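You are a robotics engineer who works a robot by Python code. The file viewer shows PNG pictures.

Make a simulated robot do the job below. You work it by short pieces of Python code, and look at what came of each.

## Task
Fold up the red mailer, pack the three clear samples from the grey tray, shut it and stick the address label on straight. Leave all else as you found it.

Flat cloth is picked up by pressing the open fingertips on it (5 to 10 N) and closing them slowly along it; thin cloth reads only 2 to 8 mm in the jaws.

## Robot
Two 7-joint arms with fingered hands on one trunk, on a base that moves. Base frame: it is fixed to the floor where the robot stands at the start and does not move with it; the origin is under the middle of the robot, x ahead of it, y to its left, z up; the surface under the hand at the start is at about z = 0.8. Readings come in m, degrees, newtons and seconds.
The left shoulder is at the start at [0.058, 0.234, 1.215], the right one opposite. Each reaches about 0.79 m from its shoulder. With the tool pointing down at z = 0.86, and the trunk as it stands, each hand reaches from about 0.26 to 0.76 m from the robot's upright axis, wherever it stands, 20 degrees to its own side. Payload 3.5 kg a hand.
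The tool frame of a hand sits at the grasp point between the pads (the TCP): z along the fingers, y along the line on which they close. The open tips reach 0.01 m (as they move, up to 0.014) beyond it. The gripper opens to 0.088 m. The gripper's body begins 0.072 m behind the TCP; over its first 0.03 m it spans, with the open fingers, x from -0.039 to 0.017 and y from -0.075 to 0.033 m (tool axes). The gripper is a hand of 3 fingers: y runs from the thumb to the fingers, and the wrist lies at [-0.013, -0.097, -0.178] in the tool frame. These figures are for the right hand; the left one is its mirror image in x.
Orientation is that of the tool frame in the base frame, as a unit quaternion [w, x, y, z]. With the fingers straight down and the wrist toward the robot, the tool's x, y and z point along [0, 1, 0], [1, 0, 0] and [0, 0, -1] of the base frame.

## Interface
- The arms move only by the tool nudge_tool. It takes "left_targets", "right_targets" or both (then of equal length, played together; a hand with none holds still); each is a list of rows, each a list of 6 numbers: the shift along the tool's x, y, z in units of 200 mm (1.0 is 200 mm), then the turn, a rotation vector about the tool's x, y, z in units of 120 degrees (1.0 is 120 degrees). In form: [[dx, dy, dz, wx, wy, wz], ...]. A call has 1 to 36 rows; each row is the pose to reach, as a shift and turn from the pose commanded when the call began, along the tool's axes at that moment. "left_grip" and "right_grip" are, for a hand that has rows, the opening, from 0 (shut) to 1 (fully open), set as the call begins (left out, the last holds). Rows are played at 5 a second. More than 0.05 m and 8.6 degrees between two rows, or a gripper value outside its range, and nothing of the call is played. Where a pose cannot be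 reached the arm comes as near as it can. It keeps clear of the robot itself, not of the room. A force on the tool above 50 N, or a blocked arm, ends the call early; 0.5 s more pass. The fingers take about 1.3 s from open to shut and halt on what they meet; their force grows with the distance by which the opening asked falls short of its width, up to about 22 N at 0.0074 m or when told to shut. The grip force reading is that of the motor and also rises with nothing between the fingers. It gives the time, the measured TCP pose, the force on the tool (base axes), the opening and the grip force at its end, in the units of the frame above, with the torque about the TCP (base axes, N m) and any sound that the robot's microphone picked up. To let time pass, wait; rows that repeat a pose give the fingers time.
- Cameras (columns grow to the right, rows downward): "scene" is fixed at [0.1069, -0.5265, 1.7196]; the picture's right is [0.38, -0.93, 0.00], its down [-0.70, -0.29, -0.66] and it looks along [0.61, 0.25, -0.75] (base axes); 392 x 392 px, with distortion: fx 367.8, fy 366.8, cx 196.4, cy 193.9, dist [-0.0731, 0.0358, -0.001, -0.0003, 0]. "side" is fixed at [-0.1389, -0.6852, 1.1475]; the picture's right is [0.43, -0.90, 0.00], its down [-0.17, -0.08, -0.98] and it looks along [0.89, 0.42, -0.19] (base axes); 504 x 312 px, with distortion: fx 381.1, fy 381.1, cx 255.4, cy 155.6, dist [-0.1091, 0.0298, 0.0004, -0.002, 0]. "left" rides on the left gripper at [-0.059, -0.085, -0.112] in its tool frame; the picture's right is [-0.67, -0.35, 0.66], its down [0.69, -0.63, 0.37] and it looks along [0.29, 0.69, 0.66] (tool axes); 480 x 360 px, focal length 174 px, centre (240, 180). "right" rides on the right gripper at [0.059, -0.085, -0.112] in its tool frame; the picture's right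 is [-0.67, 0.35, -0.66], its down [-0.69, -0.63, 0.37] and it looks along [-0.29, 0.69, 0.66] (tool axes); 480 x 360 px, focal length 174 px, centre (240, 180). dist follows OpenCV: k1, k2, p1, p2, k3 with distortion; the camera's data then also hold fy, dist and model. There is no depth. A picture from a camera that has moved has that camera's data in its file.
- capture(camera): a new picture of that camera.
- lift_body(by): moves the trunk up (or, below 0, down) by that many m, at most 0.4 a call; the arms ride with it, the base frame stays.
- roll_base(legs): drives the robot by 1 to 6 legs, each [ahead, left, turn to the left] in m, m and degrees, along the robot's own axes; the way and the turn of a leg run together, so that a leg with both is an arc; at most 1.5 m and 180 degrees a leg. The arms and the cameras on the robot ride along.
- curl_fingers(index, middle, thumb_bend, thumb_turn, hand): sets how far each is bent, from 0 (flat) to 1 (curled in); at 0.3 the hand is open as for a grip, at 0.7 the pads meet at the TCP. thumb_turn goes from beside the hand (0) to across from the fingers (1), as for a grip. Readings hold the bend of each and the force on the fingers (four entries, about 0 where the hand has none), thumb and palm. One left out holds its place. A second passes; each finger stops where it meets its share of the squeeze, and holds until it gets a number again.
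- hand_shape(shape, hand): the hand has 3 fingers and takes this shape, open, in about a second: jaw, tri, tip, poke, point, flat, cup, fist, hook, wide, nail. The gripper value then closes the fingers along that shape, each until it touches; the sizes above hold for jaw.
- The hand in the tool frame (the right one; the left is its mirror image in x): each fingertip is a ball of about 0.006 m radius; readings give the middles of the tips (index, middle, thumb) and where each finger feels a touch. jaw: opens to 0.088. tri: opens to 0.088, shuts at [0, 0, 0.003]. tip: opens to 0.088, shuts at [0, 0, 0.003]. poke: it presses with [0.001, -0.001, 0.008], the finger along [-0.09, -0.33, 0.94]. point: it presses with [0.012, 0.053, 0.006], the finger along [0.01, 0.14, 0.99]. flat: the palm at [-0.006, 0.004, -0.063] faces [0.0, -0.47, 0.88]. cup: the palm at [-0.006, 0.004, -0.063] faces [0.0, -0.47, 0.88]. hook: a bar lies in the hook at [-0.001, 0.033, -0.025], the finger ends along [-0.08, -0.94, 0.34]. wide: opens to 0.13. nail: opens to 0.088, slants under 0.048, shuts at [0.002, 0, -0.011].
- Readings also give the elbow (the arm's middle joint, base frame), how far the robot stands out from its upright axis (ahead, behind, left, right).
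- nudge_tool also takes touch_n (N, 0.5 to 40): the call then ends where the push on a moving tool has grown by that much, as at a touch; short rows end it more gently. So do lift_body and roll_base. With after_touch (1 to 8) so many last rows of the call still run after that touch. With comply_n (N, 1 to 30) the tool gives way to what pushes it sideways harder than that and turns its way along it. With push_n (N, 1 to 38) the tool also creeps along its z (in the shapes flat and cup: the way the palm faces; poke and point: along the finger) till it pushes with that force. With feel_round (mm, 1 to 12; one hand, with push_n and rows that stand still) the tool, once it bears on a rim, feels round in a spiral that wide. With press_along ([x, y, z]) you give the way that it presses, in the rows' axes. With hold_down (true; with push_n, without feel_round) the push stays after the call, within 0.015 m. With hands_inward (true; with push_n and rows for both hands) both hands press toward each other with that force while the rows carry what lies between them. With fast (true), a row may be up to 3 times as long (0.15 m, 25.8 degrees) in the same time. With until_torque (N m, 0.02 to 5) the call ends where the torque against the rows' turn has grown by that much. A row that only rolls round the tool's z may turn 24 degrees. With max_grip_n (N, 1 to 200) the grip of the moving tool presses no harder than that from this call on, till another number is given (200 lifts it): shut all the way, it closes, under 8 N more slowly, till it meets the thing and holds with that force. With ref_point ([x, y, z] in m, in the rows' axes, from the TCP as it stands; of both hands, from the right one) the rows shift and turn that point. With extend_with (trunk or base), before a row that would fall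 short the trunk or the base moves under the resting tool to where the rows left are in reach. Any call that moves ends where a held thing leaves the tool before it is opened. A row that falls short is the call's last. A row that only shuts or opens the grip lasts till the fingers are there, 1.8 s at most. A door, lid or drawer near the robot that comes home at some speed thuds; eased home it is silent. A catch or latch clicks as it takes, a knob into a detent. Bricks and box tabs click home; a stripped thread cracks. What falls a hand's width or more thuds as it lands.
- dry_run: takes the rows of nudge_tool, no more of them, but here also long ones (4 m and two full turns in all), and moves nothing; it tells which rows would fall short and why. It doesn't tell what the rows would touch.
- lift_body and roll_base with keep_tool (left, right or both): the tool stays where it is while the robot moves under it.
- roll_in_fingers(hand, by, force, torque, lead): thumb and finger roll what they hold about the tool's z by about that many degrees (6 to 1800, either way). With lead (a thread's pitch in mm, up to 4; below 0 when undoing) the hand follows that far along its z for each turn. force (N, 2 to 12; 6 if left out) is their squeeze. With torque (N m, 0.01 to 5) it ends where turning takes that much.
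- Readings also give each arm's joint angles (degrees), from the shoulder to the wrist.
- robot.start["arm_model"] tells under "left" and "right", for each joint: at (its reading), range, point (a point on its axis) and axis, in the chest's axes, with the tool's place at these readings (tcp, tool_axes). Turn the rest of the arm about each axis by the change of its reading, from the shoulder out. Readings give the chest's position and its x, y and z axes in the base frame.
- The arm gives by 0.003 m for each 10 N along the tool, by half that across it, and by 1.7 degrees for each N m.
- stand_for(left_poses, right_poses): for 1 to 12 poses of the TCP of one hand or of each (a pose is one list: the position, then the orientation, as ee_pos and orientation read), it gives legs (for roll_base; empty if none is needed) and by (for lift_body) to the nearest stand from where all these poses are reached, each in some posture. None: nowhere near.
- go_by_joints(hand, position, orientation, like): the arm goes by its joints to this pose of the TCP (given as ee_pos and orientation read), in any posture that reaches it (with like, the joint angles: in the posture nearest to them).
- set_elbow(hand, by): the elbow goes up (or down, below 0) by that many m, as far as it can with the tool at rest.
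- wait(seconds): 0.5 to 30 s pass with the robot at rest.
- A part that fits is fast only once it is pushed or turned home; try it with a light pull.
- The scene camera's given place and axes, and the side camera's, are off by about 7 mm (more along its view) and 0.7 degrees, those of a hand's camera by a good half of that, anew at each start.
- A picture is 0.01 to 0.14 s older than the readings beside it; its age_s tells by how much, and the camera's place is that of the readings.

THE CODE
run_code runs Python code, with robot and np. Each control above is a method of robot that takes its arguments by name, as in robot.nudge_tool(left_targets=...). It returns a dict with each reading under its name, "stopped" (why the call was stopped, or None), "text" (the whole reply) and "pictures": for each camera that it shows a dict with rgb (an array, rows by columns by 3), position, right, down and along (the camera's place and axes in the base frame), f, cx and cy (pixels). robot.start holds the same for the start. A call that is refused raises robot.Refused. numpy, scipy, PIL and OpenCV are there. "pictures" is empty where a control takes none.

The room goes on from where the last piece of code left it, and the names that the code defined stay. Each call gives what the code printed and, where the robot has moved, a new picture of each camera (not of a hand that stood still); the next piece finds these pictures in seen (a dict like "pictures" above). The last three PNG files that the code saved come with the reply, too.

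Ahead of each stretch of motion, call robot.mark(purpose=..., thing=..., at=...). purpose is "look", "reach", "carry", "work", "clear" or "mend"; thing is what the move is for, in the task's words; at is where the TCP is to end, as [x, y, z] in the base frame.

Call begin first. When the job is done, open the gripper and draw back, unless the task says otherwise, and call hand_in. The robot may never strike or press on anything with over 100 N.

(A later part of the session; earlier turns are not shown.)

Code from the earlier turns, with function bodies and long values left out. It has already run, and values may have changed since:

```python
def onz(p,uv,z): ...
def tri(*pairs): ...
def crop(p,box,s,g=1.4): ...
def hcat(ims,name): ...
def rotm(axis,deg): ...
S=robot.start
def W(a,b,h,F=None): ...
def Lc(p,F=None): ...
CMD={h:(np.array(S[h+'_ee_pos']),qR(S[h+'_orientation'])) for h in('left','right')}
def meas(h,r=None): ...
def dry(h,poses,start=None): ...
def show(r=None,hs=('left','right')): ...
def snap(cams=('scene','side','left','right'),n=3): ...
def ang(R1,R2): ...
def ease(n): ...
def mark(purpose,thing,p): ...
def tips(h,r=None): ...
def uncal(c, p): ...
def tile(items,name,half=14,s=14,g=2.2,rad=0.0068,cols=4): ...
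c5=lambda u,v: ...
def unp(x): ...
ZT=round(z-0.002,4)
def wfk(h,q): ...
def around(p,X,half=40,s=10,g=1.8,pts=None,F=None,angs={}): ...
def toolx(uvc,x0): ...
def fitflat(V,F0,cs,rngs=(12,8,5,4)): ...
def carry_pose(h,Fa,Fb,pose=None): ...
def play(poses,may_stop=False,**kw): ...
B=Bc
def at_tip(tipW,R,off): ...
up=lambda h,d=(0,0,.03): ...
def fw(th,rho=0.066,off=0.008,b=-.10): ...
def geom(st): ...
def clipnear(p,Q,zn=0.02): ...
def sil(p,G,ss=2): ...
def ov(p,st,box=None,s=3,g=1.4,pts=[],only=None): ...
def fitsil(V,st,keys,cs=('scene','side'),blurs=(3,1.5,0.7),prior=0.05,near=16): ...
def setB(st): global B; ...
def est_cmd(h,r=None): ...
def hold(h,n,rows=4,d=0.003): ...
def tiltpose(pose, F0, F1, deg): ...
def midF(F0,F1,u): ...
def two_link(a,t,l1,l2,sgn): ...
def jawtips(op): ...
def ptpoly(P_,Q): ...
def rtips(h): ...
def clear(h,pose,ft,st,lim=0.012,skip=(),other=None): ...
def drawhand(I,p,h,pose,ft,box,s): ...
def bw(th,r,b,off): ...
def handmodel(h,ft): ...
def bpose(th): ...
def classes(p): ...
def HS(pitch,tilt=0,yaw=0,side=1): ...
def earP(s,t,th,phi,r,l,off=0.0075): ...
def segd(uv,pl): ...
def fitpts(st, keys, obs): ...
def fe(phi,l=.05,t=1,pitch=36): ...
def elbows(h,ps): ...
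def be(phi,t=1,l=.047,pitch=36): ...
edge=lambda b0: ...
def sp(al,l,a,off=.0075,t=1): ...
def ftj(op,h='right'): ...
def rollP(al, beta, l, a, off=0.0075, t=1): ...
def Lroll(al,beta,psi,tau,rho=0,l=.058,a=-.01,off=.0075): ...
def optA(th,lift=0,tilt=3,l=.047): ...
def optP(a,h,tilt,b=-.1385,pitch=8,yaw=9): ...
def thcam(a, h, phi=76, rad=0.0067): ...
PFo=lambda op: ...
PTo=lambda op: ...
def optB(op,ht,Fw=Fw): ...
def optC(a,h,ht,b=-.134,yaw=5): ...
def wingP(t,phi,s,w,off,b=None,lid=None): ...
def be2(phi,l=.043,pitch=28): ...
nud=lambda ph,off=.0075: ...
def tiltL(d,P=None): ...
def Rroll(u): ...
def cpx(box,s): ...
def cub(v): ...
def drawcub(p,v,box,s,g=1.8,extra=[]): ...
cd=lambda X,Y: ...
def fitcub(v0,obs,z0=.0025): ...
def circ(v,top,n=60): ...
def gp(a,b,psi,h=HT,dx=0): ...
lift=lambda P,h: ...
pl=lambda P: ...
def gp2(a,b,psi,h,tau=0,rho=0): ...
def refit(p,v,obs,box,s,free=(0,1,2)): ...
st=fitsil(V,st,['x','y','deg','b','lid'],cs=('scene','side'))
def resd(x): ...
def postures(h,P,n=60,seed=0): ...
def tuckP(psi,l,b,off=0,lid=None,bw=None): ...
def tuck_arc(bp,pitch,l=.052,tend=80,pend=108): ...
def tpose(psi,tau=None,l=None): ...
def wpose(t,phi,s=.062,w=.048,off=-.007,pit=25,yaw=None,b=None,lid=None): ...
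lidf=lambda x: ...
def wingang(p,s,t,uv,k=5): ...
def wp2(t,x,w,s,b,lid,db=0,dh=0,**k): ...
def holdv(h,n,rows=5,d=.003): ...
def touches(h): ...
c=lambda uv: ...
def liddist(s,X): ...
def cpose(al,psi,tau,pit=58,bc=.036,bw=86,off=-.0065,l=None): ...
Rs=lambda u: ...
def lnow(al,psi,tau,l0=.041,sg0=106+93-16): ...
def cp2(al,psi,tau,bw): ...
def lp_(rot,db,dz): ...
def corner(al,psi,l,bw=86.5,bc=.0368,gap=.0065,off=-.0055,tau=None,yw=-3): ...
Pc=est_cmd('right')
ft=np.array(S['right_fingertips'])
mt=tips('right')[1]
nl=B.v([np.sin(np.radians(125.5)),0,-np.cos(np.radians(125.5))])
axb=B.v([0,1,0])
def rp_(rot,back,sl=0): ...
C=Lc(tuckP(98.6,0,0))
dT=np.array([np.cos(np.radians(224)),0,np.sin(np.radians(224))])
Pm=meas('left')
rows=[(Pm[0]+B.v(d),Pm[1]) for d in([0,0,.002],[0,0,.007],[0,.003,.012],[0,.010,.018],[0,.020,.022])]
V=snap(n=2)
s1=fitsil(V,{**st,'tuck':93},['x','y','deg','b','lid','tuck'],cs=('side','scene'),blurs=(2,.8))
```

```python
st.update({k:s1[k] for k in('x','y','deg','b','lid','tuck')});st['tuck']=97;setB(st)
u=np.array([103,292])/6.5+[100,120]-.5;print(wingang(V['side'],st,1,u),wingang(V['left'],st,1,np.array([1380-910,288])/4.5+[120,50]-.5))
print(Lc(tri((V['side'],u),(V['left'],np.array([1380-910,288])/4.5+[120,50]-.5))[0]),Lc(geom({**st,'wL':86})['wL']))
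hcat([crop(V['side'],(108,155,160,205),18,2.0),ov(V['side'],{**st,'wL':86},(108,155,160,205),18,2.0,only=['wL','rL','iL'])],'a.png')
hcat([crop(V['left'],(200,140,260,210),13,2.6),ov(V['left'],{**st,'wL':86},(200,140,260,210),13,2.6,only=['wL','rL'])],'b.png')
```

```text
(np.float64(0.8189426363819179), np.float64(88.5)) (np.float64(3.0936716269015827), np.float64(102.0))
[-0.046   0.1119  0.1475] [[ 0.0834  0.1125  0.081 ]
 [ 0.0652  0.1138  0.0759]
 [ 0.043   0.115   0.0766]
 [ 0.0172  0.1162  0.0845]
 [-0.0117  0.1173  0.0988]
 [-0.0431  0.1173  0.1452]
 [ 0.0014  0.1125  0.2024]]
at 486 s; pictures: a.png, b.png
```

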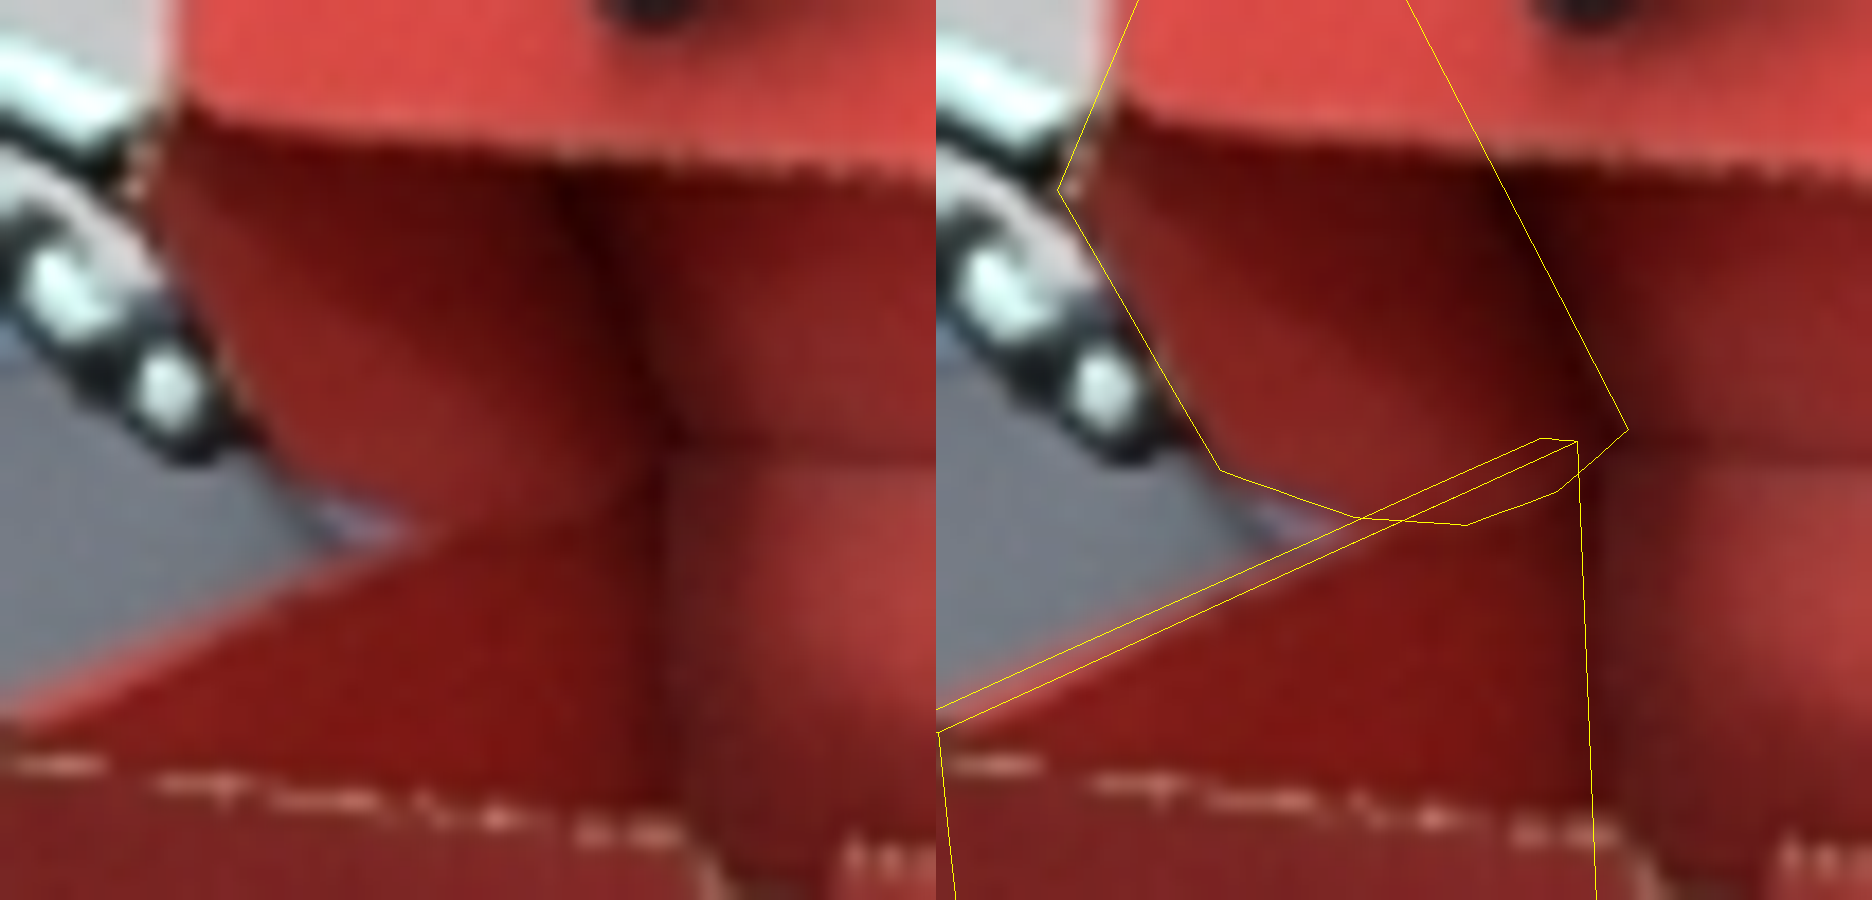

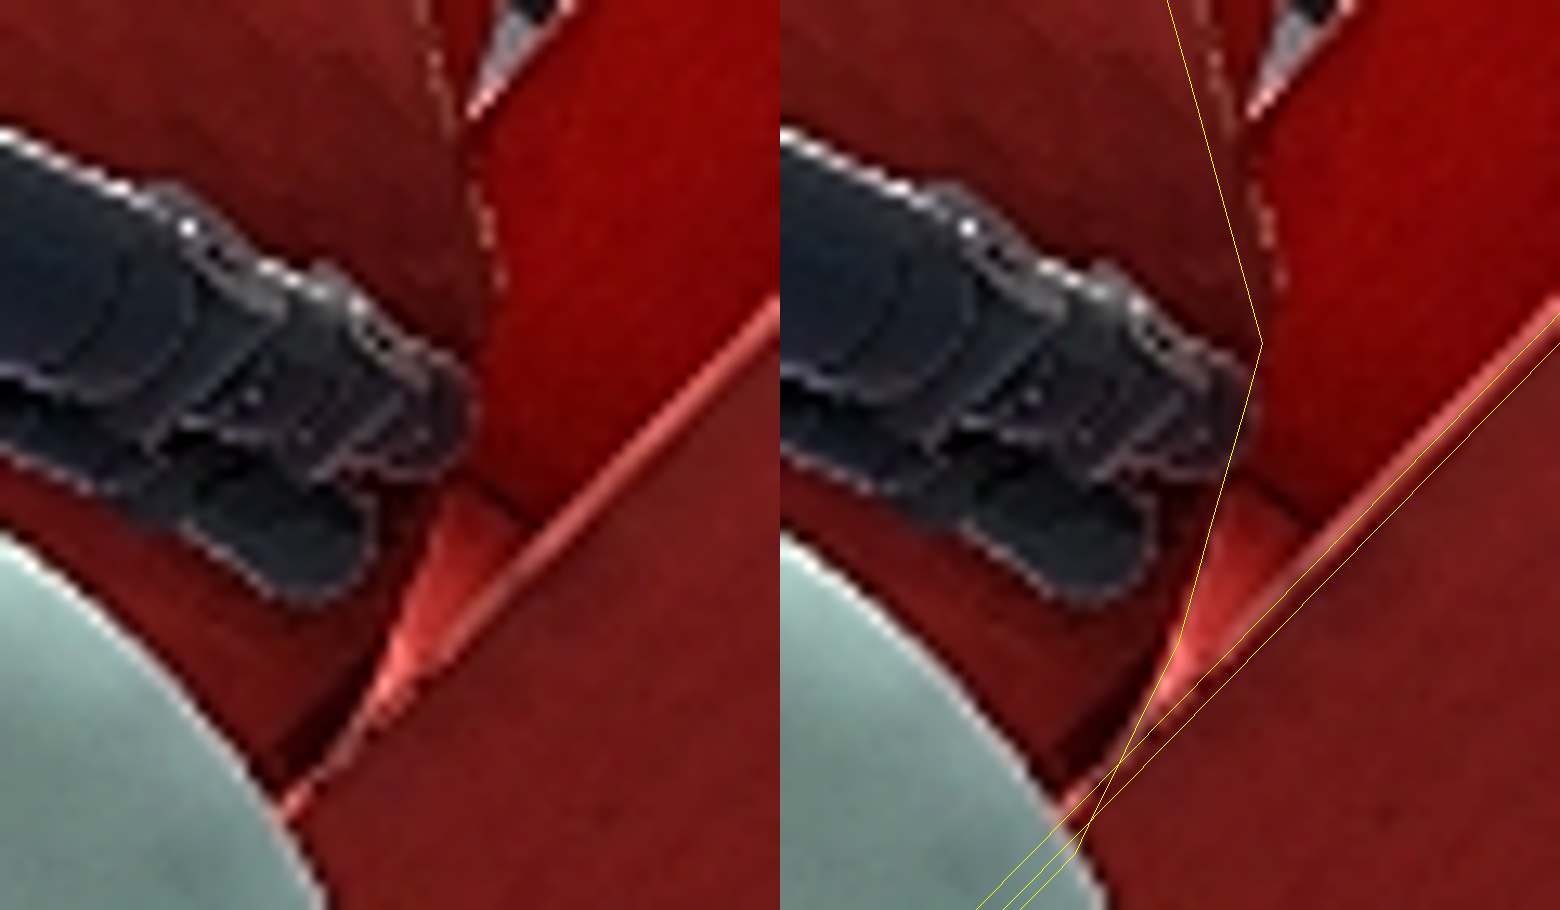

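```python
show();print(Lc(tips('right')))
Pc=est_cmd('right');Hh=W(.0845,0,.0795);axb=B.v([0,1,0])
def about(P,da,inw=0,al0=124.1):
    Rr=rotm(axb,-da);al=np.radians(al0+da)
    return (Hh+Rr@(P[0]-Hh)-inw*B.v([np.cos(al),0,np.sin(al)]),Rr@P[1])
rows=[about(Pc,da,inw) for da,inw in((1.5,0),(4,0),(7,0),(10,.0005),(13,.001),(16,.002),(19,.003),(21.5,.0035),(23,.004))]
ft=np.array(S['right_fingertips'])
for P in rows: print(Lc(P[0]+P[1]@ft[2]),Lc(P[0]+P[1]@ft[1]))
CMD['right']=Pc
mark('work','shut the lid of the red mailer',about(Pc,36)[0])
r=play({'right':rows},touch_n=7);show();print(Lc(tips('right')),touches('right'))
V=snap(n=1)
s1=fitsil(V,{**st,'lid':60,'tuck':100},['x','y','deg','b','lid','tuck'],cs=('side','scene'),blurs=(2,.8))
hcat([ov(V['side'],s1,(100,130,240,250),6.5,only=['lid','tuck','f'],pts=list(tips('right'))),ov(V['right'],s1,(20,60,380,360),2.8,only=['tuck','f'],pts=list(tips('right')))],'a.png')
hcat([crop(V['scene'],(55,170,195,300),6),crop(V['left'],(150,70,350,230),5,1.8)],'b.png')
```

```text
t 481.7 stopped None
  >> right_touch: [-, [-0.0123, 0.0482, 0.0066], [-0.0012, -0.0437, 0.0024]]
  >> left joints allow a turn about the tool's z of: [230.0, -120.0]
  left [-0.004   0.18    0.0805] cmd [-0.0066  0.1806  0.081 ] F [ 0.3 -0.5 -0.2] op 0.0813 ff [0.1, 0.0, 0.1, 0.1, 0.0, 0.0] q [28, 70, -50, 108, -53, 30, 90]
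  right [-0.0009  0.0316  0.1645] cmd [-0.0024  0.0309  0.1625] F [-0.9 -0.5  3.4] op 0.077 ff [0.0, 1.2, 0.0, 0.0, 2.9, 0.1] q [130, 18, -146, 98, 75, 14, 118]
[[ 0.0482  0.0343  0.1499]
 [ 0.0447  0.0226  0.1408]
 [-0.0465  0.0358  0.1786]]
[-0.049   0.036   0.1742] [0.0431 0.0229 0.1389]
[-0.053   0.036   0.1683] [0.0406 0.0229 0.137 ]
[-0.0574  0.036   0.161 ] [0.0376 0.0229 0.1346]
[-0.0611  0.036   0.1531] [0.0352 0.0229 0.1318]
[-0.0644  0.036   0.145 ] [0.0329 0.0229 0.1288]
[-0.0669  0.036   0.1365] [0.0311 0.0229 0.1254]
[-0.0689  0.036   0.1279] [0.0296 0.0229 0.1219]
[-0.0704  0.036   0.1209] [0.0282 0.0229 0.1192]
[-0.071   0.036   0.1166] [0.0276 0.0229 0.1174]
t 489.8 stopped None
  >> right_touch: [-, [-0.0121, 0.0494, 0.0075], [-0.0014, -0.0442, 0.0015]]
  >> right joints allow a turn about the tool's z of: [60.0, -330.0]
  left [-0.0042  0.1805  0.0804] cmd [-0.0066  0.1806  0.081 ] F [ 1.   0.  -0.8] op 0.0831 ff [0.0, 0.0, 0.0, 0.0, 0.0, 0.0] q [28, 71, -50, 109, -52, 30, 90]
  right [-0.0252  0.0324  0.1202] cmd [-0.0236  0.0319  0.1214] F [-2.7 -0.5  5.6] op 0.0752 ff [0.0, 4.6, 0.0, 0.0, 2.8, 0.0] q [80, 45, -95, 115, 28, -45, 133]
[[ 0.0257  0.0352  0.1262]
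 [ 0.024   0.0236  0.1175]
 [-0.074   0.035   0.1164]] [None, array([0.0248, 0.0235, 0.1122]), array([-0.069 ,  0.0345,  0.1139])]
cost 0.3 {'x': 0.5731, 'y': -0.1242, 'deg': 7.6, 'b': 88.7, 'lid': 59.9, 'tuck': 98.9} room [-0.032   0.0583]
at 492 s; pictures: scene, right, side, a.png, b.png
```

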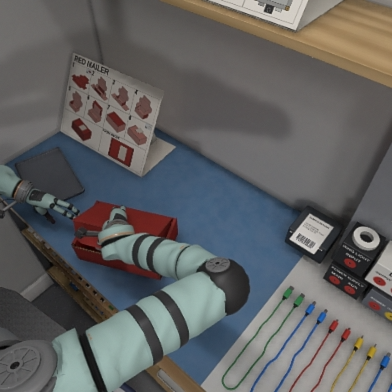

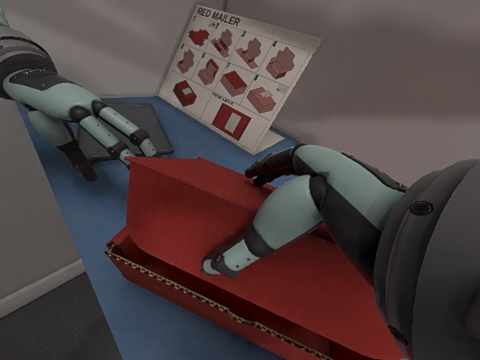

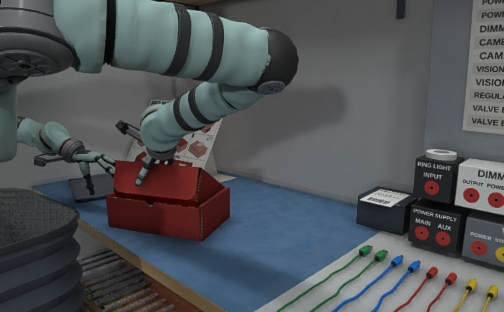

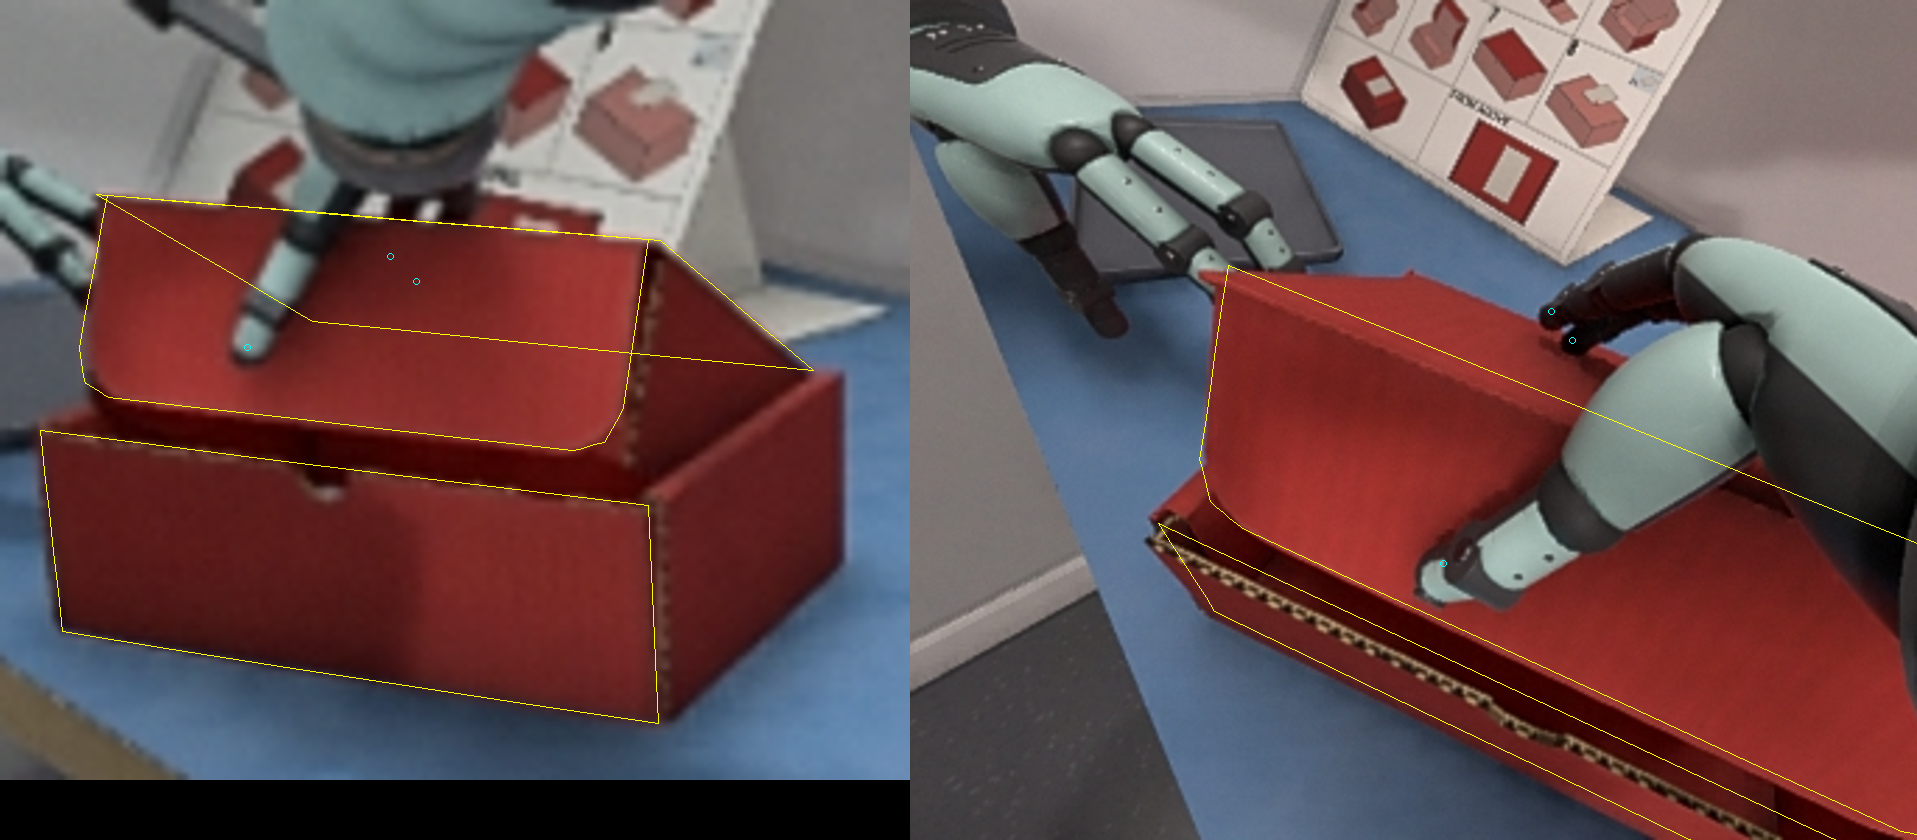

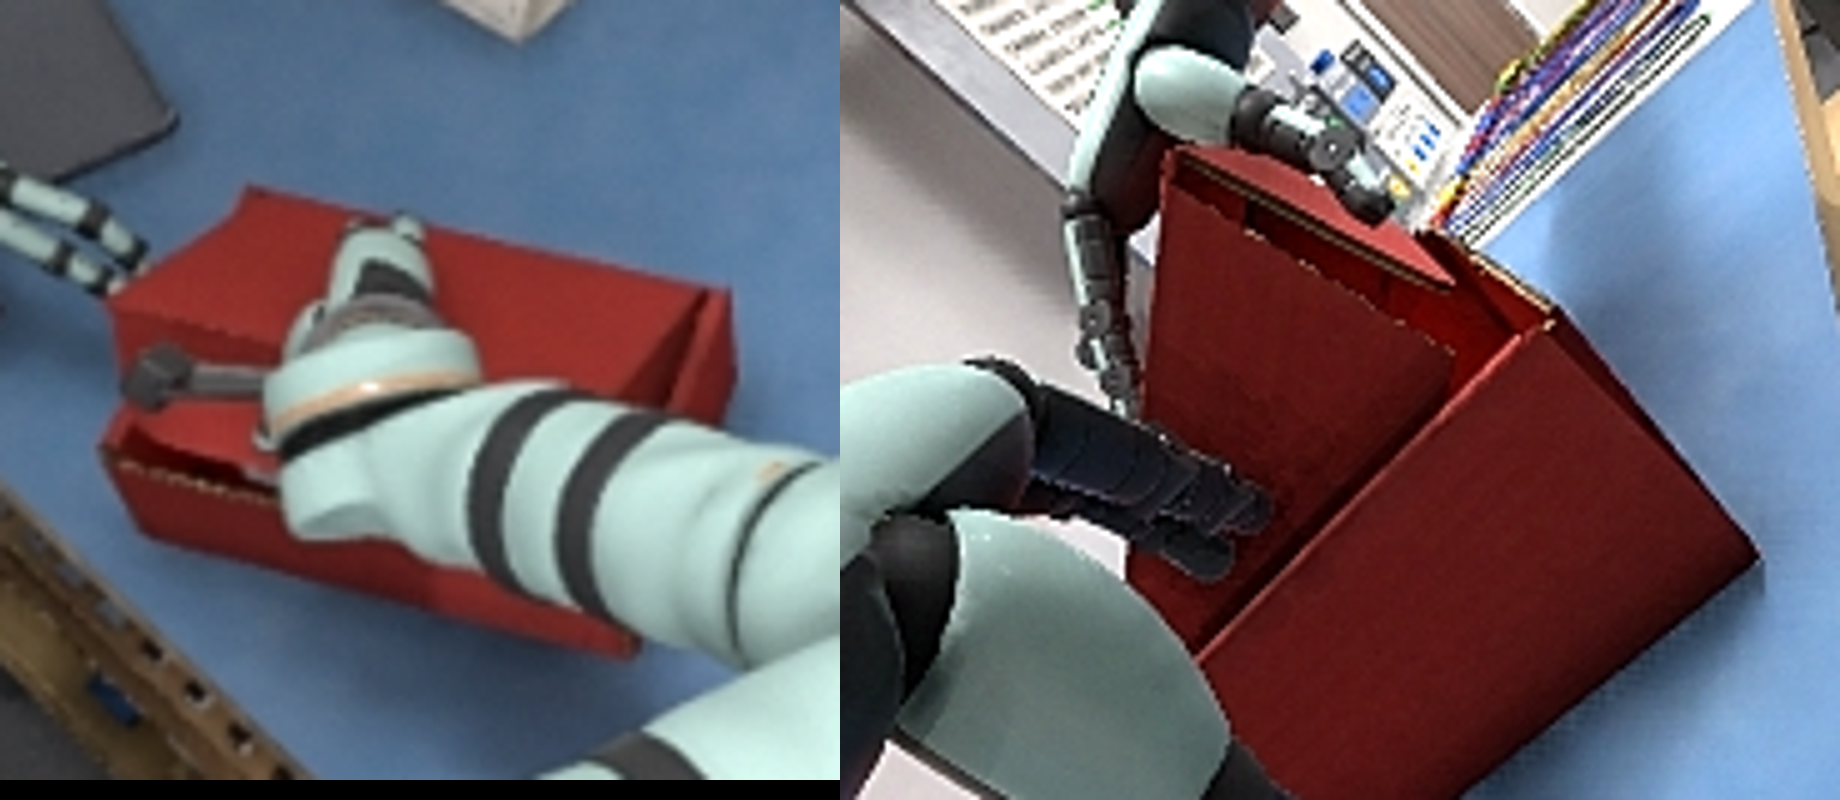

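```python
st.update({k:s1[k] for k in('x','y','deg','b','lid','tuck')});setB(st)
p=V['left'];c=lambda uv:np.array([uv[0]-840,uv[1]])/5+[150,70]-.5
def onb(p,uv,b):
    o=np.array(p['position']);d=onz(p,uv,o[2]-1)-o if False else None
    X0=B.l(o);dirv=np.array(p['along'])+np.array(p['right'])*(uv[0]-p['cx'])/p['f']+np.array(p['down'])*(uv[1]-p['cy'])/p['f'];dv=dirv@B.R
    return (X0+dv*(b-X0[1])/dv[1]-[0,0,ZT]).round(4)
print('tuck tip',onb(p,c((1453,287)),.094),'crease',onb(p,c((1170,150)),.1125),'front top',onb(p,c((1554,316)),.121),'front bottom',onb(p,c((1762,556)),.124),'side top front',onb(p,c((1538,328)),.124))
print(Lc(tuckP(st['tuck'],.072,0)),Lc(tuckP(st['tuck'],0,0)),Lc(tips('right')))
crop(V['left'],(240,85,310,150),13,2.2).save('a.png')
```

```text
tuck tip [-0.0739  0.094   0.0948] crease [-0.0539  0.1125  0.1627] front top [-0.0841  0.121   0.0798] front bottom [-0.0795  0.124   0.0026] side top front [-0.08    0.124   0.0813]
[-0.079 -0.     0.094] [-0.0515  0.      0.1605] [[ 0.0248  0.0381  0.1262]
 [ 0.0234  0.0264  0.1175]
 [-0.0749  0.0352  0.1164]]
at 492 s; pictures: a.png
```

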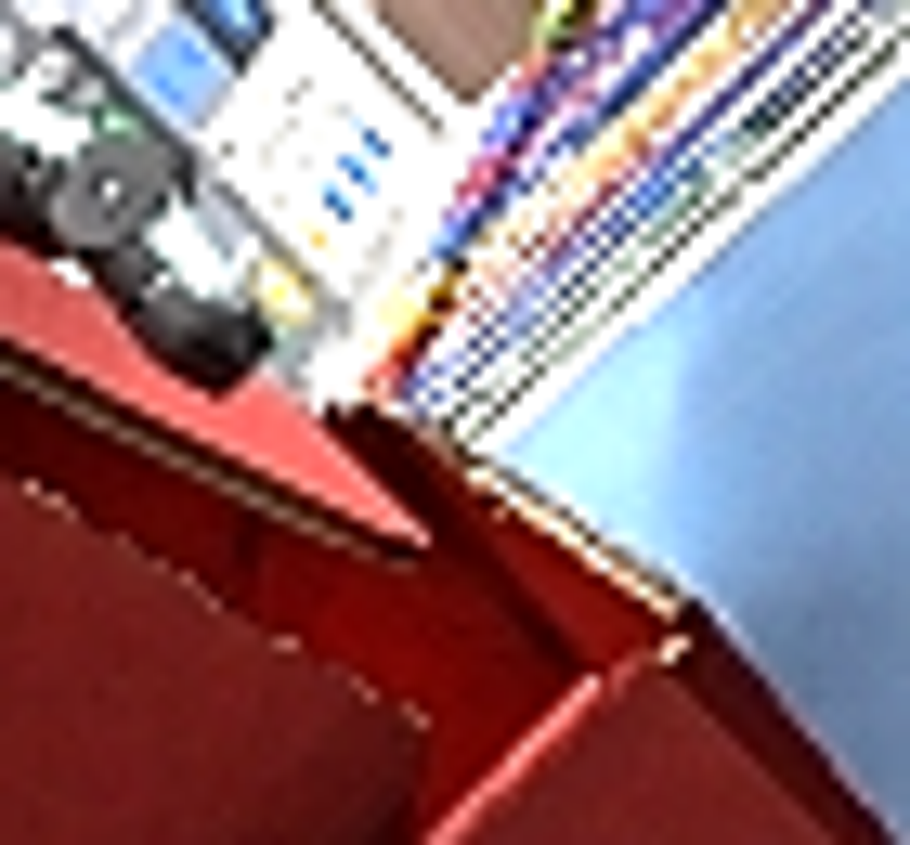

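```python
Pc=est_cmd('right');Hh=W(.0825,0,.0795);axb=B.v([0,1,0]);ft=np.array(S['right_fingertips'])
rows=[about(Pc,da,inw,148.6) for da,inw in((1.5,.0007),(4,.0015),(6.5,.0015),(8.5,.001))]
for P in rows: print(Lc(P[0]+P[1]@ft[2]),Lc(P[0]+P[1]@ft[1]),clear('right',P,ft,{**st,'f':86},.01,skip=('lid','tuck','wL','wR')))
CMD['right']=Pc
r=play({'right':rows},touch_n=7);show(hs=('right',));print(Lc(tips('right')),touches('right'))
V=snap(n=1)
s1=fitsil(V,{**st,'lid':68,'tuck':102},['x','y','deg','b','lid'],cs=('side','scene'),blurs=(2,.8))
hcat([crop(V['side'],(100,130,240,250),6.5),crop(V['right'],(20,60,380,360),2.8)],'a.png')
hcat([crop(V['scene'],(55,170,195,300),6),crop(V['left'],(190,70,350,230),6,2)],'b.png')
```

```text
[-0.0746  0.0357  0.1104] [0.0235 0.0269 0.1141] {}
[-0.0751  0.0357  0.1031] [0.0228 0.0269 0.1112] {}
[-0.076   0.0357  0.0962] [0.0215 0.0269 0.1085] {}
[-0.077   0.0357  0.0909] [0.02   0.0269 0.1066] {'thumbtip/f': 6}
t 495.6 stopped None
  >> right_touch: [-, [-0.0117, 0.0493, 0.0078], [0.0002, -0.0448, 0.0021]]
  >> right joints allow a turn about the tool's z of: [80.0, -310.0]
  right [-0.0293  0.0323  0.104 ] cmd [-0.0292  0.0344  0.1019] F [-1.3 -0.   3.4] op 0.0761 ff [0.0, 4.3, 0.1, 0.0, 3.5, 0.0] q [71, 44, -92, 115, 12, -49, 136]
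[[ 0.0201  0.0365  0.1173]
 [ 0.0212  0.0249  0.1087]
 [-0.076   0.0367  0.0919]] [None, array([0.0215, 0.0252, 0.1034]), array([-0.0723,  0.0349,  0.0916])]
cost 0.1 {'x': 0.5744, 'y': -0.124, 'deg': 7.2, 'b': 89.5, 'lid': 67.5} room [-0.0308  0.0588]
at 498 s; pictures: scene, right, side, a.png, b.png
```

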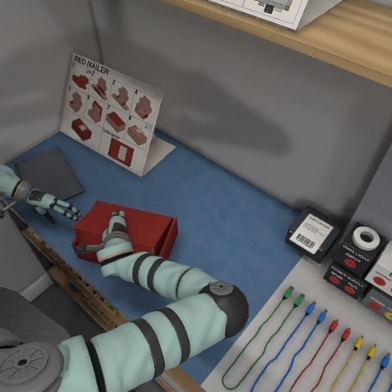

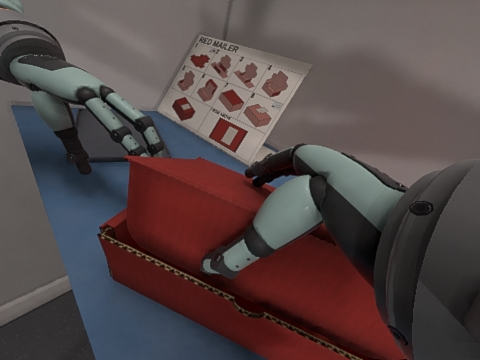

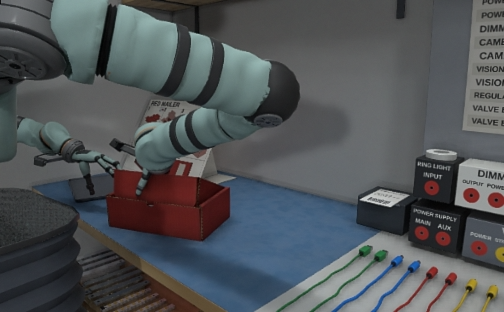

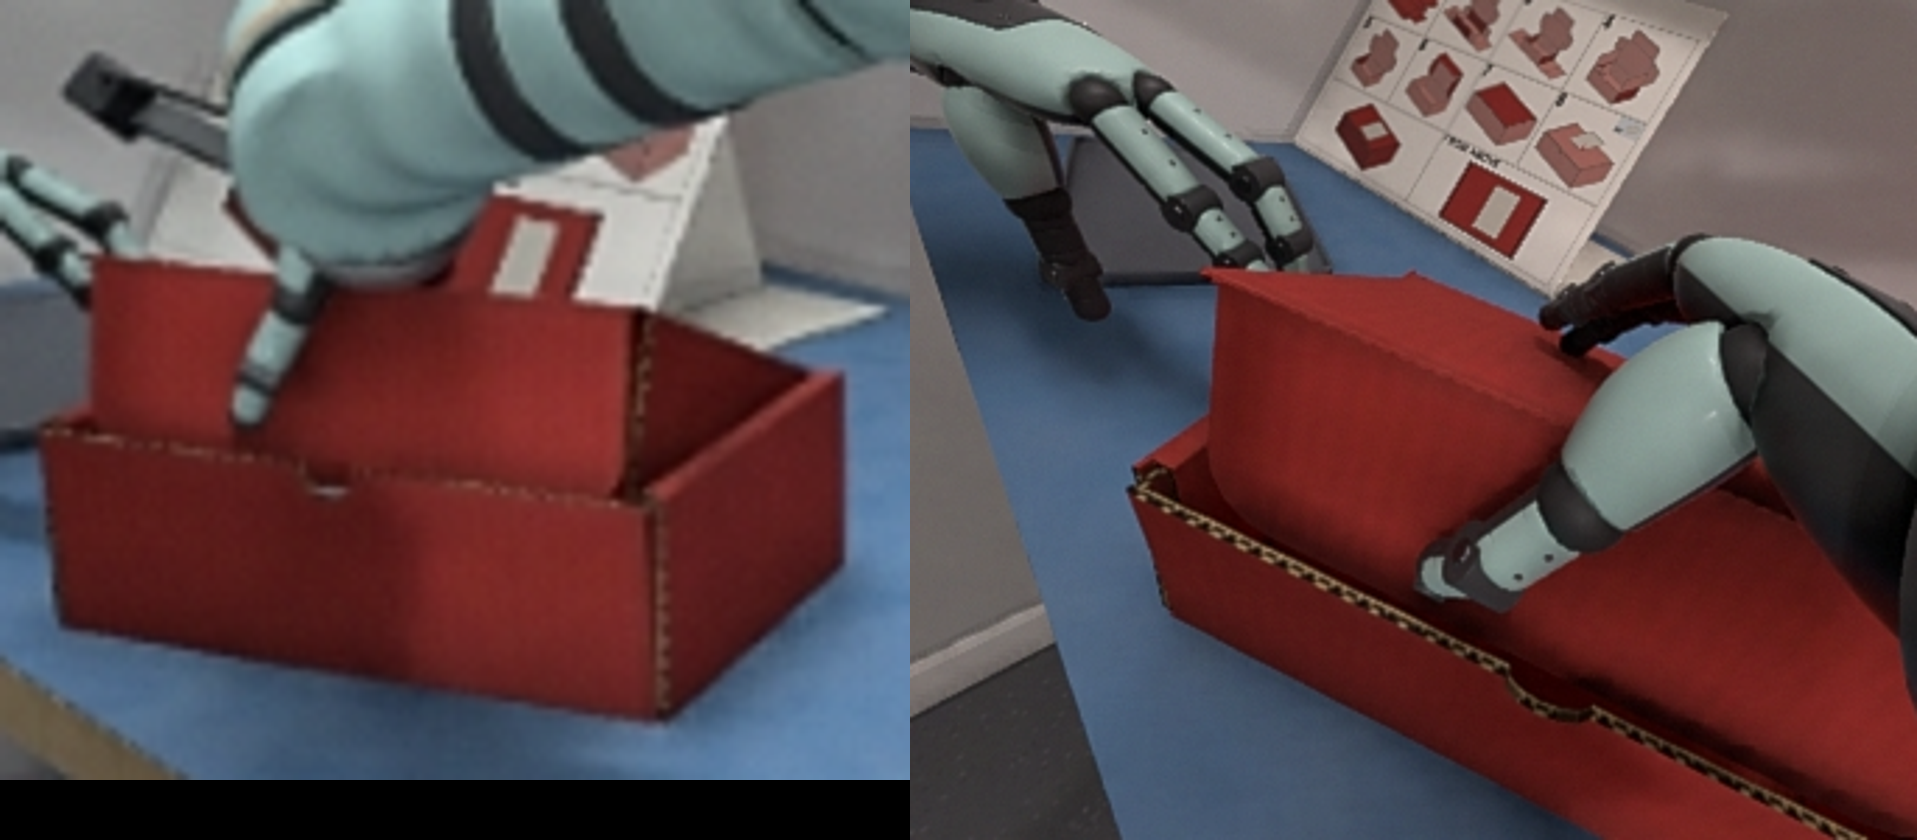

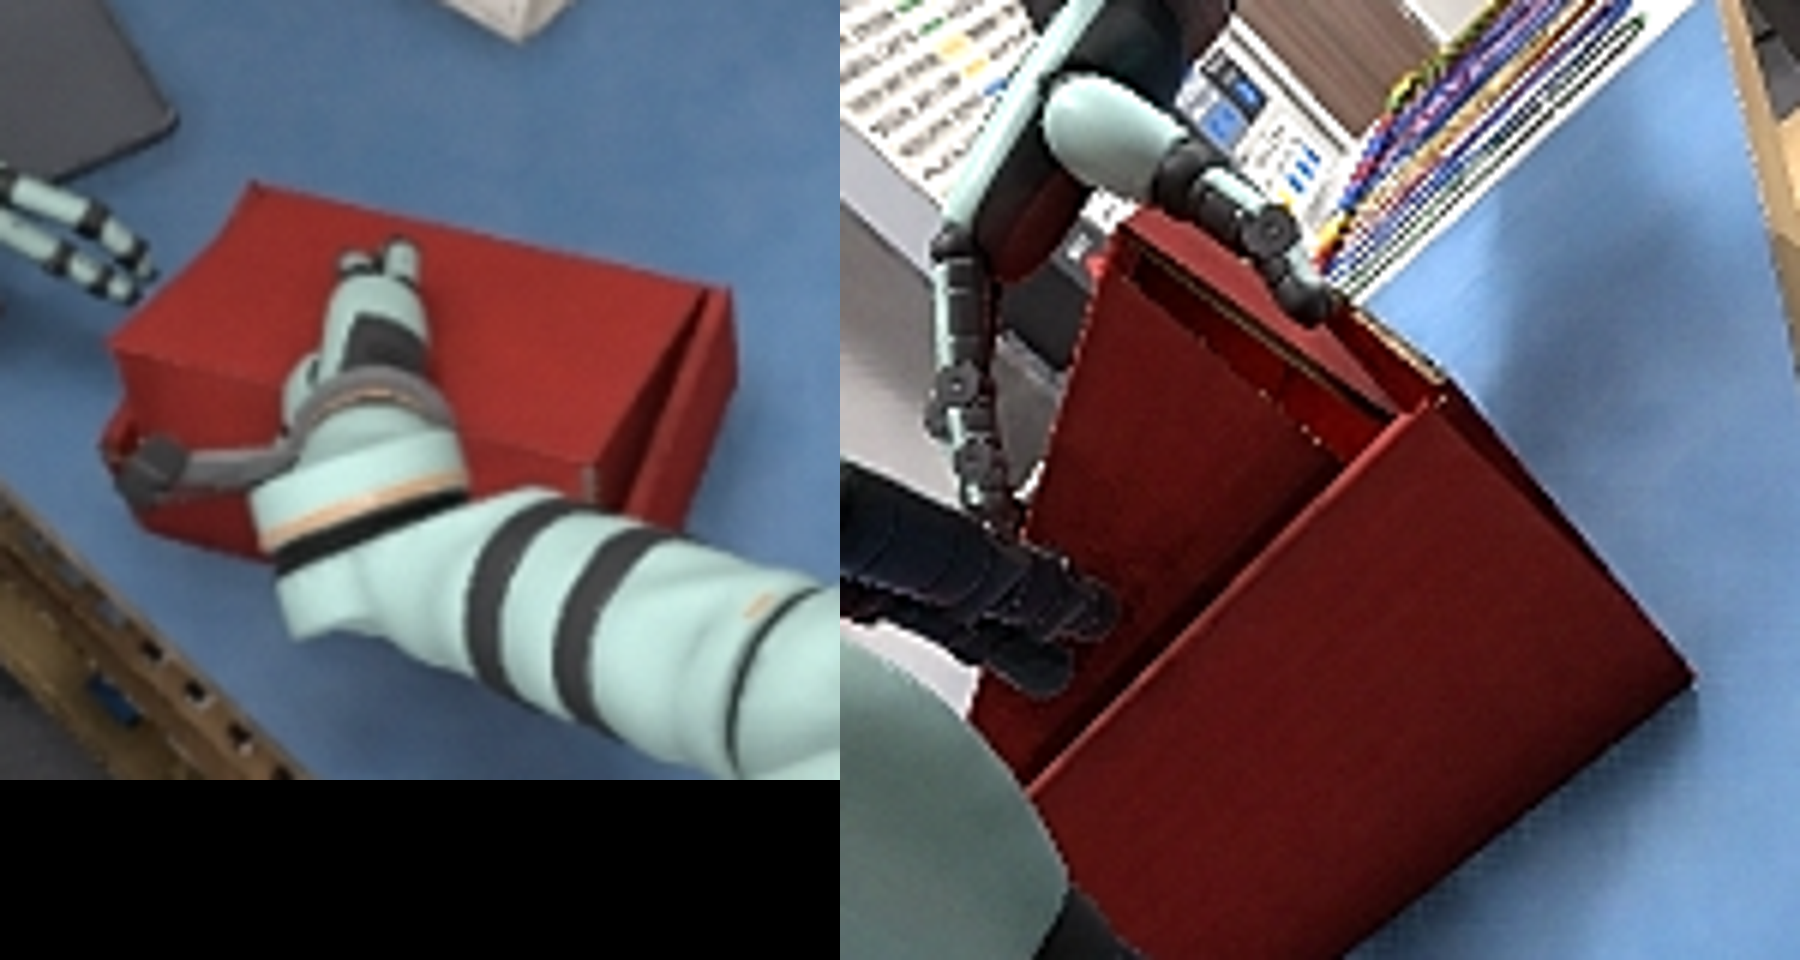

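```python
import inspect
print(st)
V=snap(('scene','side','left','right'),1) if False else None
```

```text
<lambda> (P, h)
<lambda> (h, d=(0, 0, 0.03))
{'x': np.float64(0.57305680509094), 'y': np.float64(-0.12419706227809328), 'deg': np.float64(7.557208798833769), 'f': np.float64(88.0), 'pitch': 0, 'z': 0, 'b': np.float64(88.71043359896632), 'roll': 0, 'fR': 90, 'fL': 90, 'wR': 97, 'lid': np.float64(59.88281829238893), 'bR': 90, 'bL': 90, 'sL': 90, 'iL': 180, 'sR': 90, 'iR': 180, 'tuck': np.float64(98.91765543969085), 'wL': 86}
at 498 s; pictures: none, as the robot has not moved
```

```python
V=snap()
print({k:(v['rgb'].shape) for k,v in V.items()})
show()
from PIL import Image
def sv(im,name):
    if not isinstance(im,Image.Image): im=Image.fromarray(im)
    im.save(name)
a=crop(V['scene'],(0,0,392,392),2); b=crop(V['side'],(0,0,504,312),2)
hcat([a,b],'a.png')
hcat([crop(V['left'],(0,0,480,360),2),crop(V['right'],(0,0,480,360),2)],'b.png')
print(rtips('right'))
print([B.l(t) for t in tips('right')])
```

```text
{'scene': (392, 392, 3), 'side': (312, 504, 3), 'left': (360, 480, 3), 'right': (360, 480, 3)}
t 495.6 stopped None
  >> right_touch: [-, [-0.0117, 0.0493, 0.0078], [0.0002, -0.0448, 0.0021]]
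  >> right joints allow a turn about the tool's z of: [80.0, -310.0]
  left [-0.0089  0.1822  0.0805] cmd [-0.0114  0.1825  0.081 ] F [-0.5 -0.3 -0.4] op 0.0831 ff [0.0, 0.1, 0.0, 0.0, 0.0, 0.1] q [28, 70, -50, 108, -52, 30, 90]
  right [-0.0293  0.0323  0.104 ] cmd [-0.0292  0.0344  0.1019] F [-1.3 -0.   3.4] op 0.0761 ff [0.0, 4.3, 0.1, 0.0, 3.5, 0.0] q [71, 44, -92, 115, 12, -49, 136]
[[ 0.0053  0.051   0.0021]
 [-0.0091  0.0503  0.0032]
 [ 0.0023 -0.0484  0.002 ]]
[array([0.02012596, 0.03646928, 0.91851922]), array([0.02119504, 0.0248958 , 0.90991854]), array([-0.07602322,  0.03672056,  0.89312943])]
at 505 s; pictures: a.png, b.png
```

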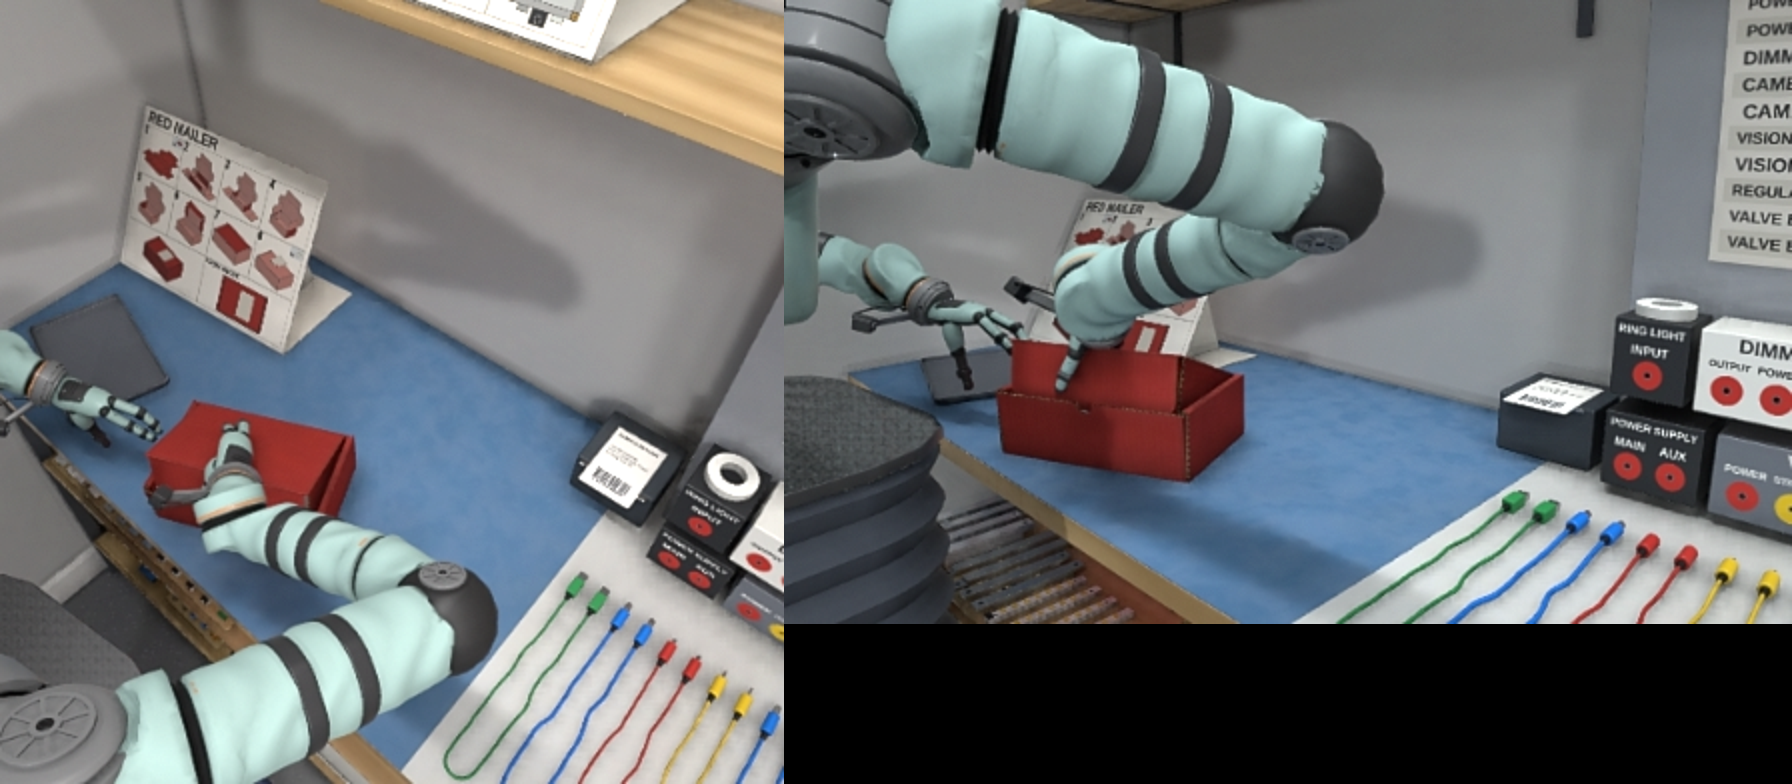

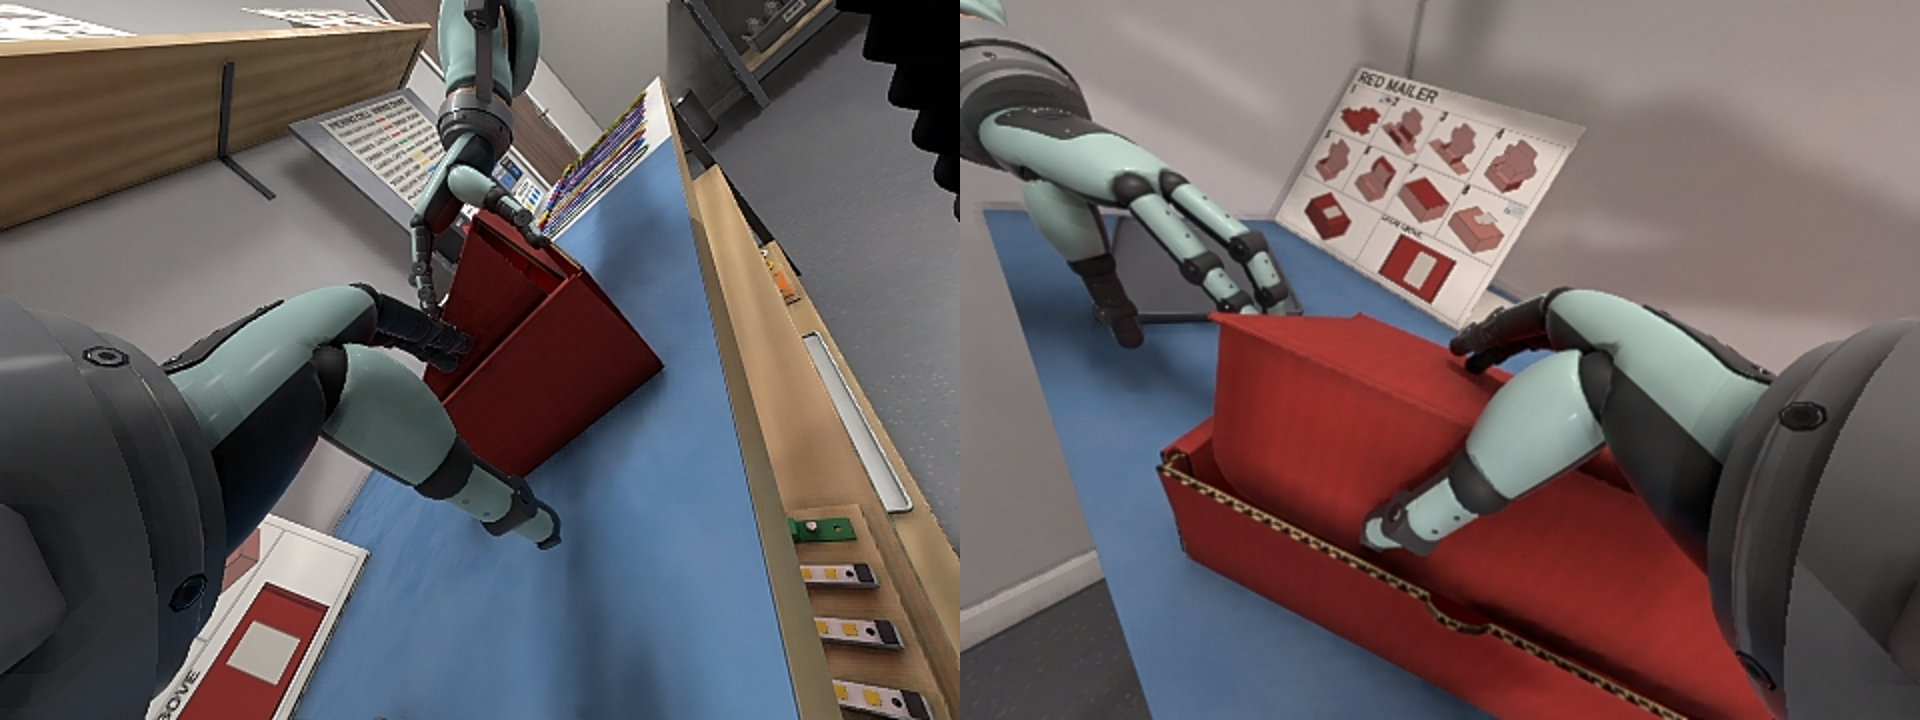

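```python
st.update(x=0.5744,y=-0.124,deg=7.2); setB(st)
CMD['right']=est_cmd('right')
P0=CMD['right']; rt=rtips('right'); offM=rt[1]
m0=Lc(P0[0]+P0[1]@offM,B); print('cmd mid',m0, 'meas', Lc(tips('right')[1],B))
bax=B.R[:,1]
def PC(a,h,th,b=None):
    R=rotm(bax,th)@P0[1]
    return at_tip(W(a,m0[1] if b is None else b,h,B),R,offM)
wps=[PC(m0[0]-0.010,m0[2],3.5),PC(m0[0]-0.018,m0[2]-0.007,8),PC(-0.005,0.092,13)]
for P in wps:
    print([np.round(Lc(P[0]+P[1]@o,B),4) for o in rt])
print(dry('right',wps))
```

```text
cmd mid [0.0199 0.0253 0.1078] meas [0.0197 0.025  0.1087]
[array([0.0093, 0.0369, 0.1165]), array([0.0099, 0.0253, 0.1078]), array([-0.0882,  0.0365,  0.097 ])]
[array([0.002 , 0.0369, 0.1095]), array([0.0019, 0.0253, 0.1008]), array([-0.0968,  0.0365,  0.0977])]
[array([-0.0042,  0.0369,  0.1006]), array([-0.005 ,  0.0253,  0.092 ]), array([-0.1036,  0.0365,  0.0975])]
{'stopped': None, 'text': 'every row is in reach\nright fingertips at the last pose, as now bent (base frame): [[0.564, -0.089, 0.902], [0.565, -0.101, 0.893], [0.467, -0.103, 0.9]]', 'every row is in reach': '', 'right fingertips at the last pose, as now bent (base frame)': [[0.564, -0.089, 0.902], [0.565, -0.101, 0.893], [0.467, -0.103, 0.9]], 'pictures': {}}
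at 507 s; pictures: scene, side
```

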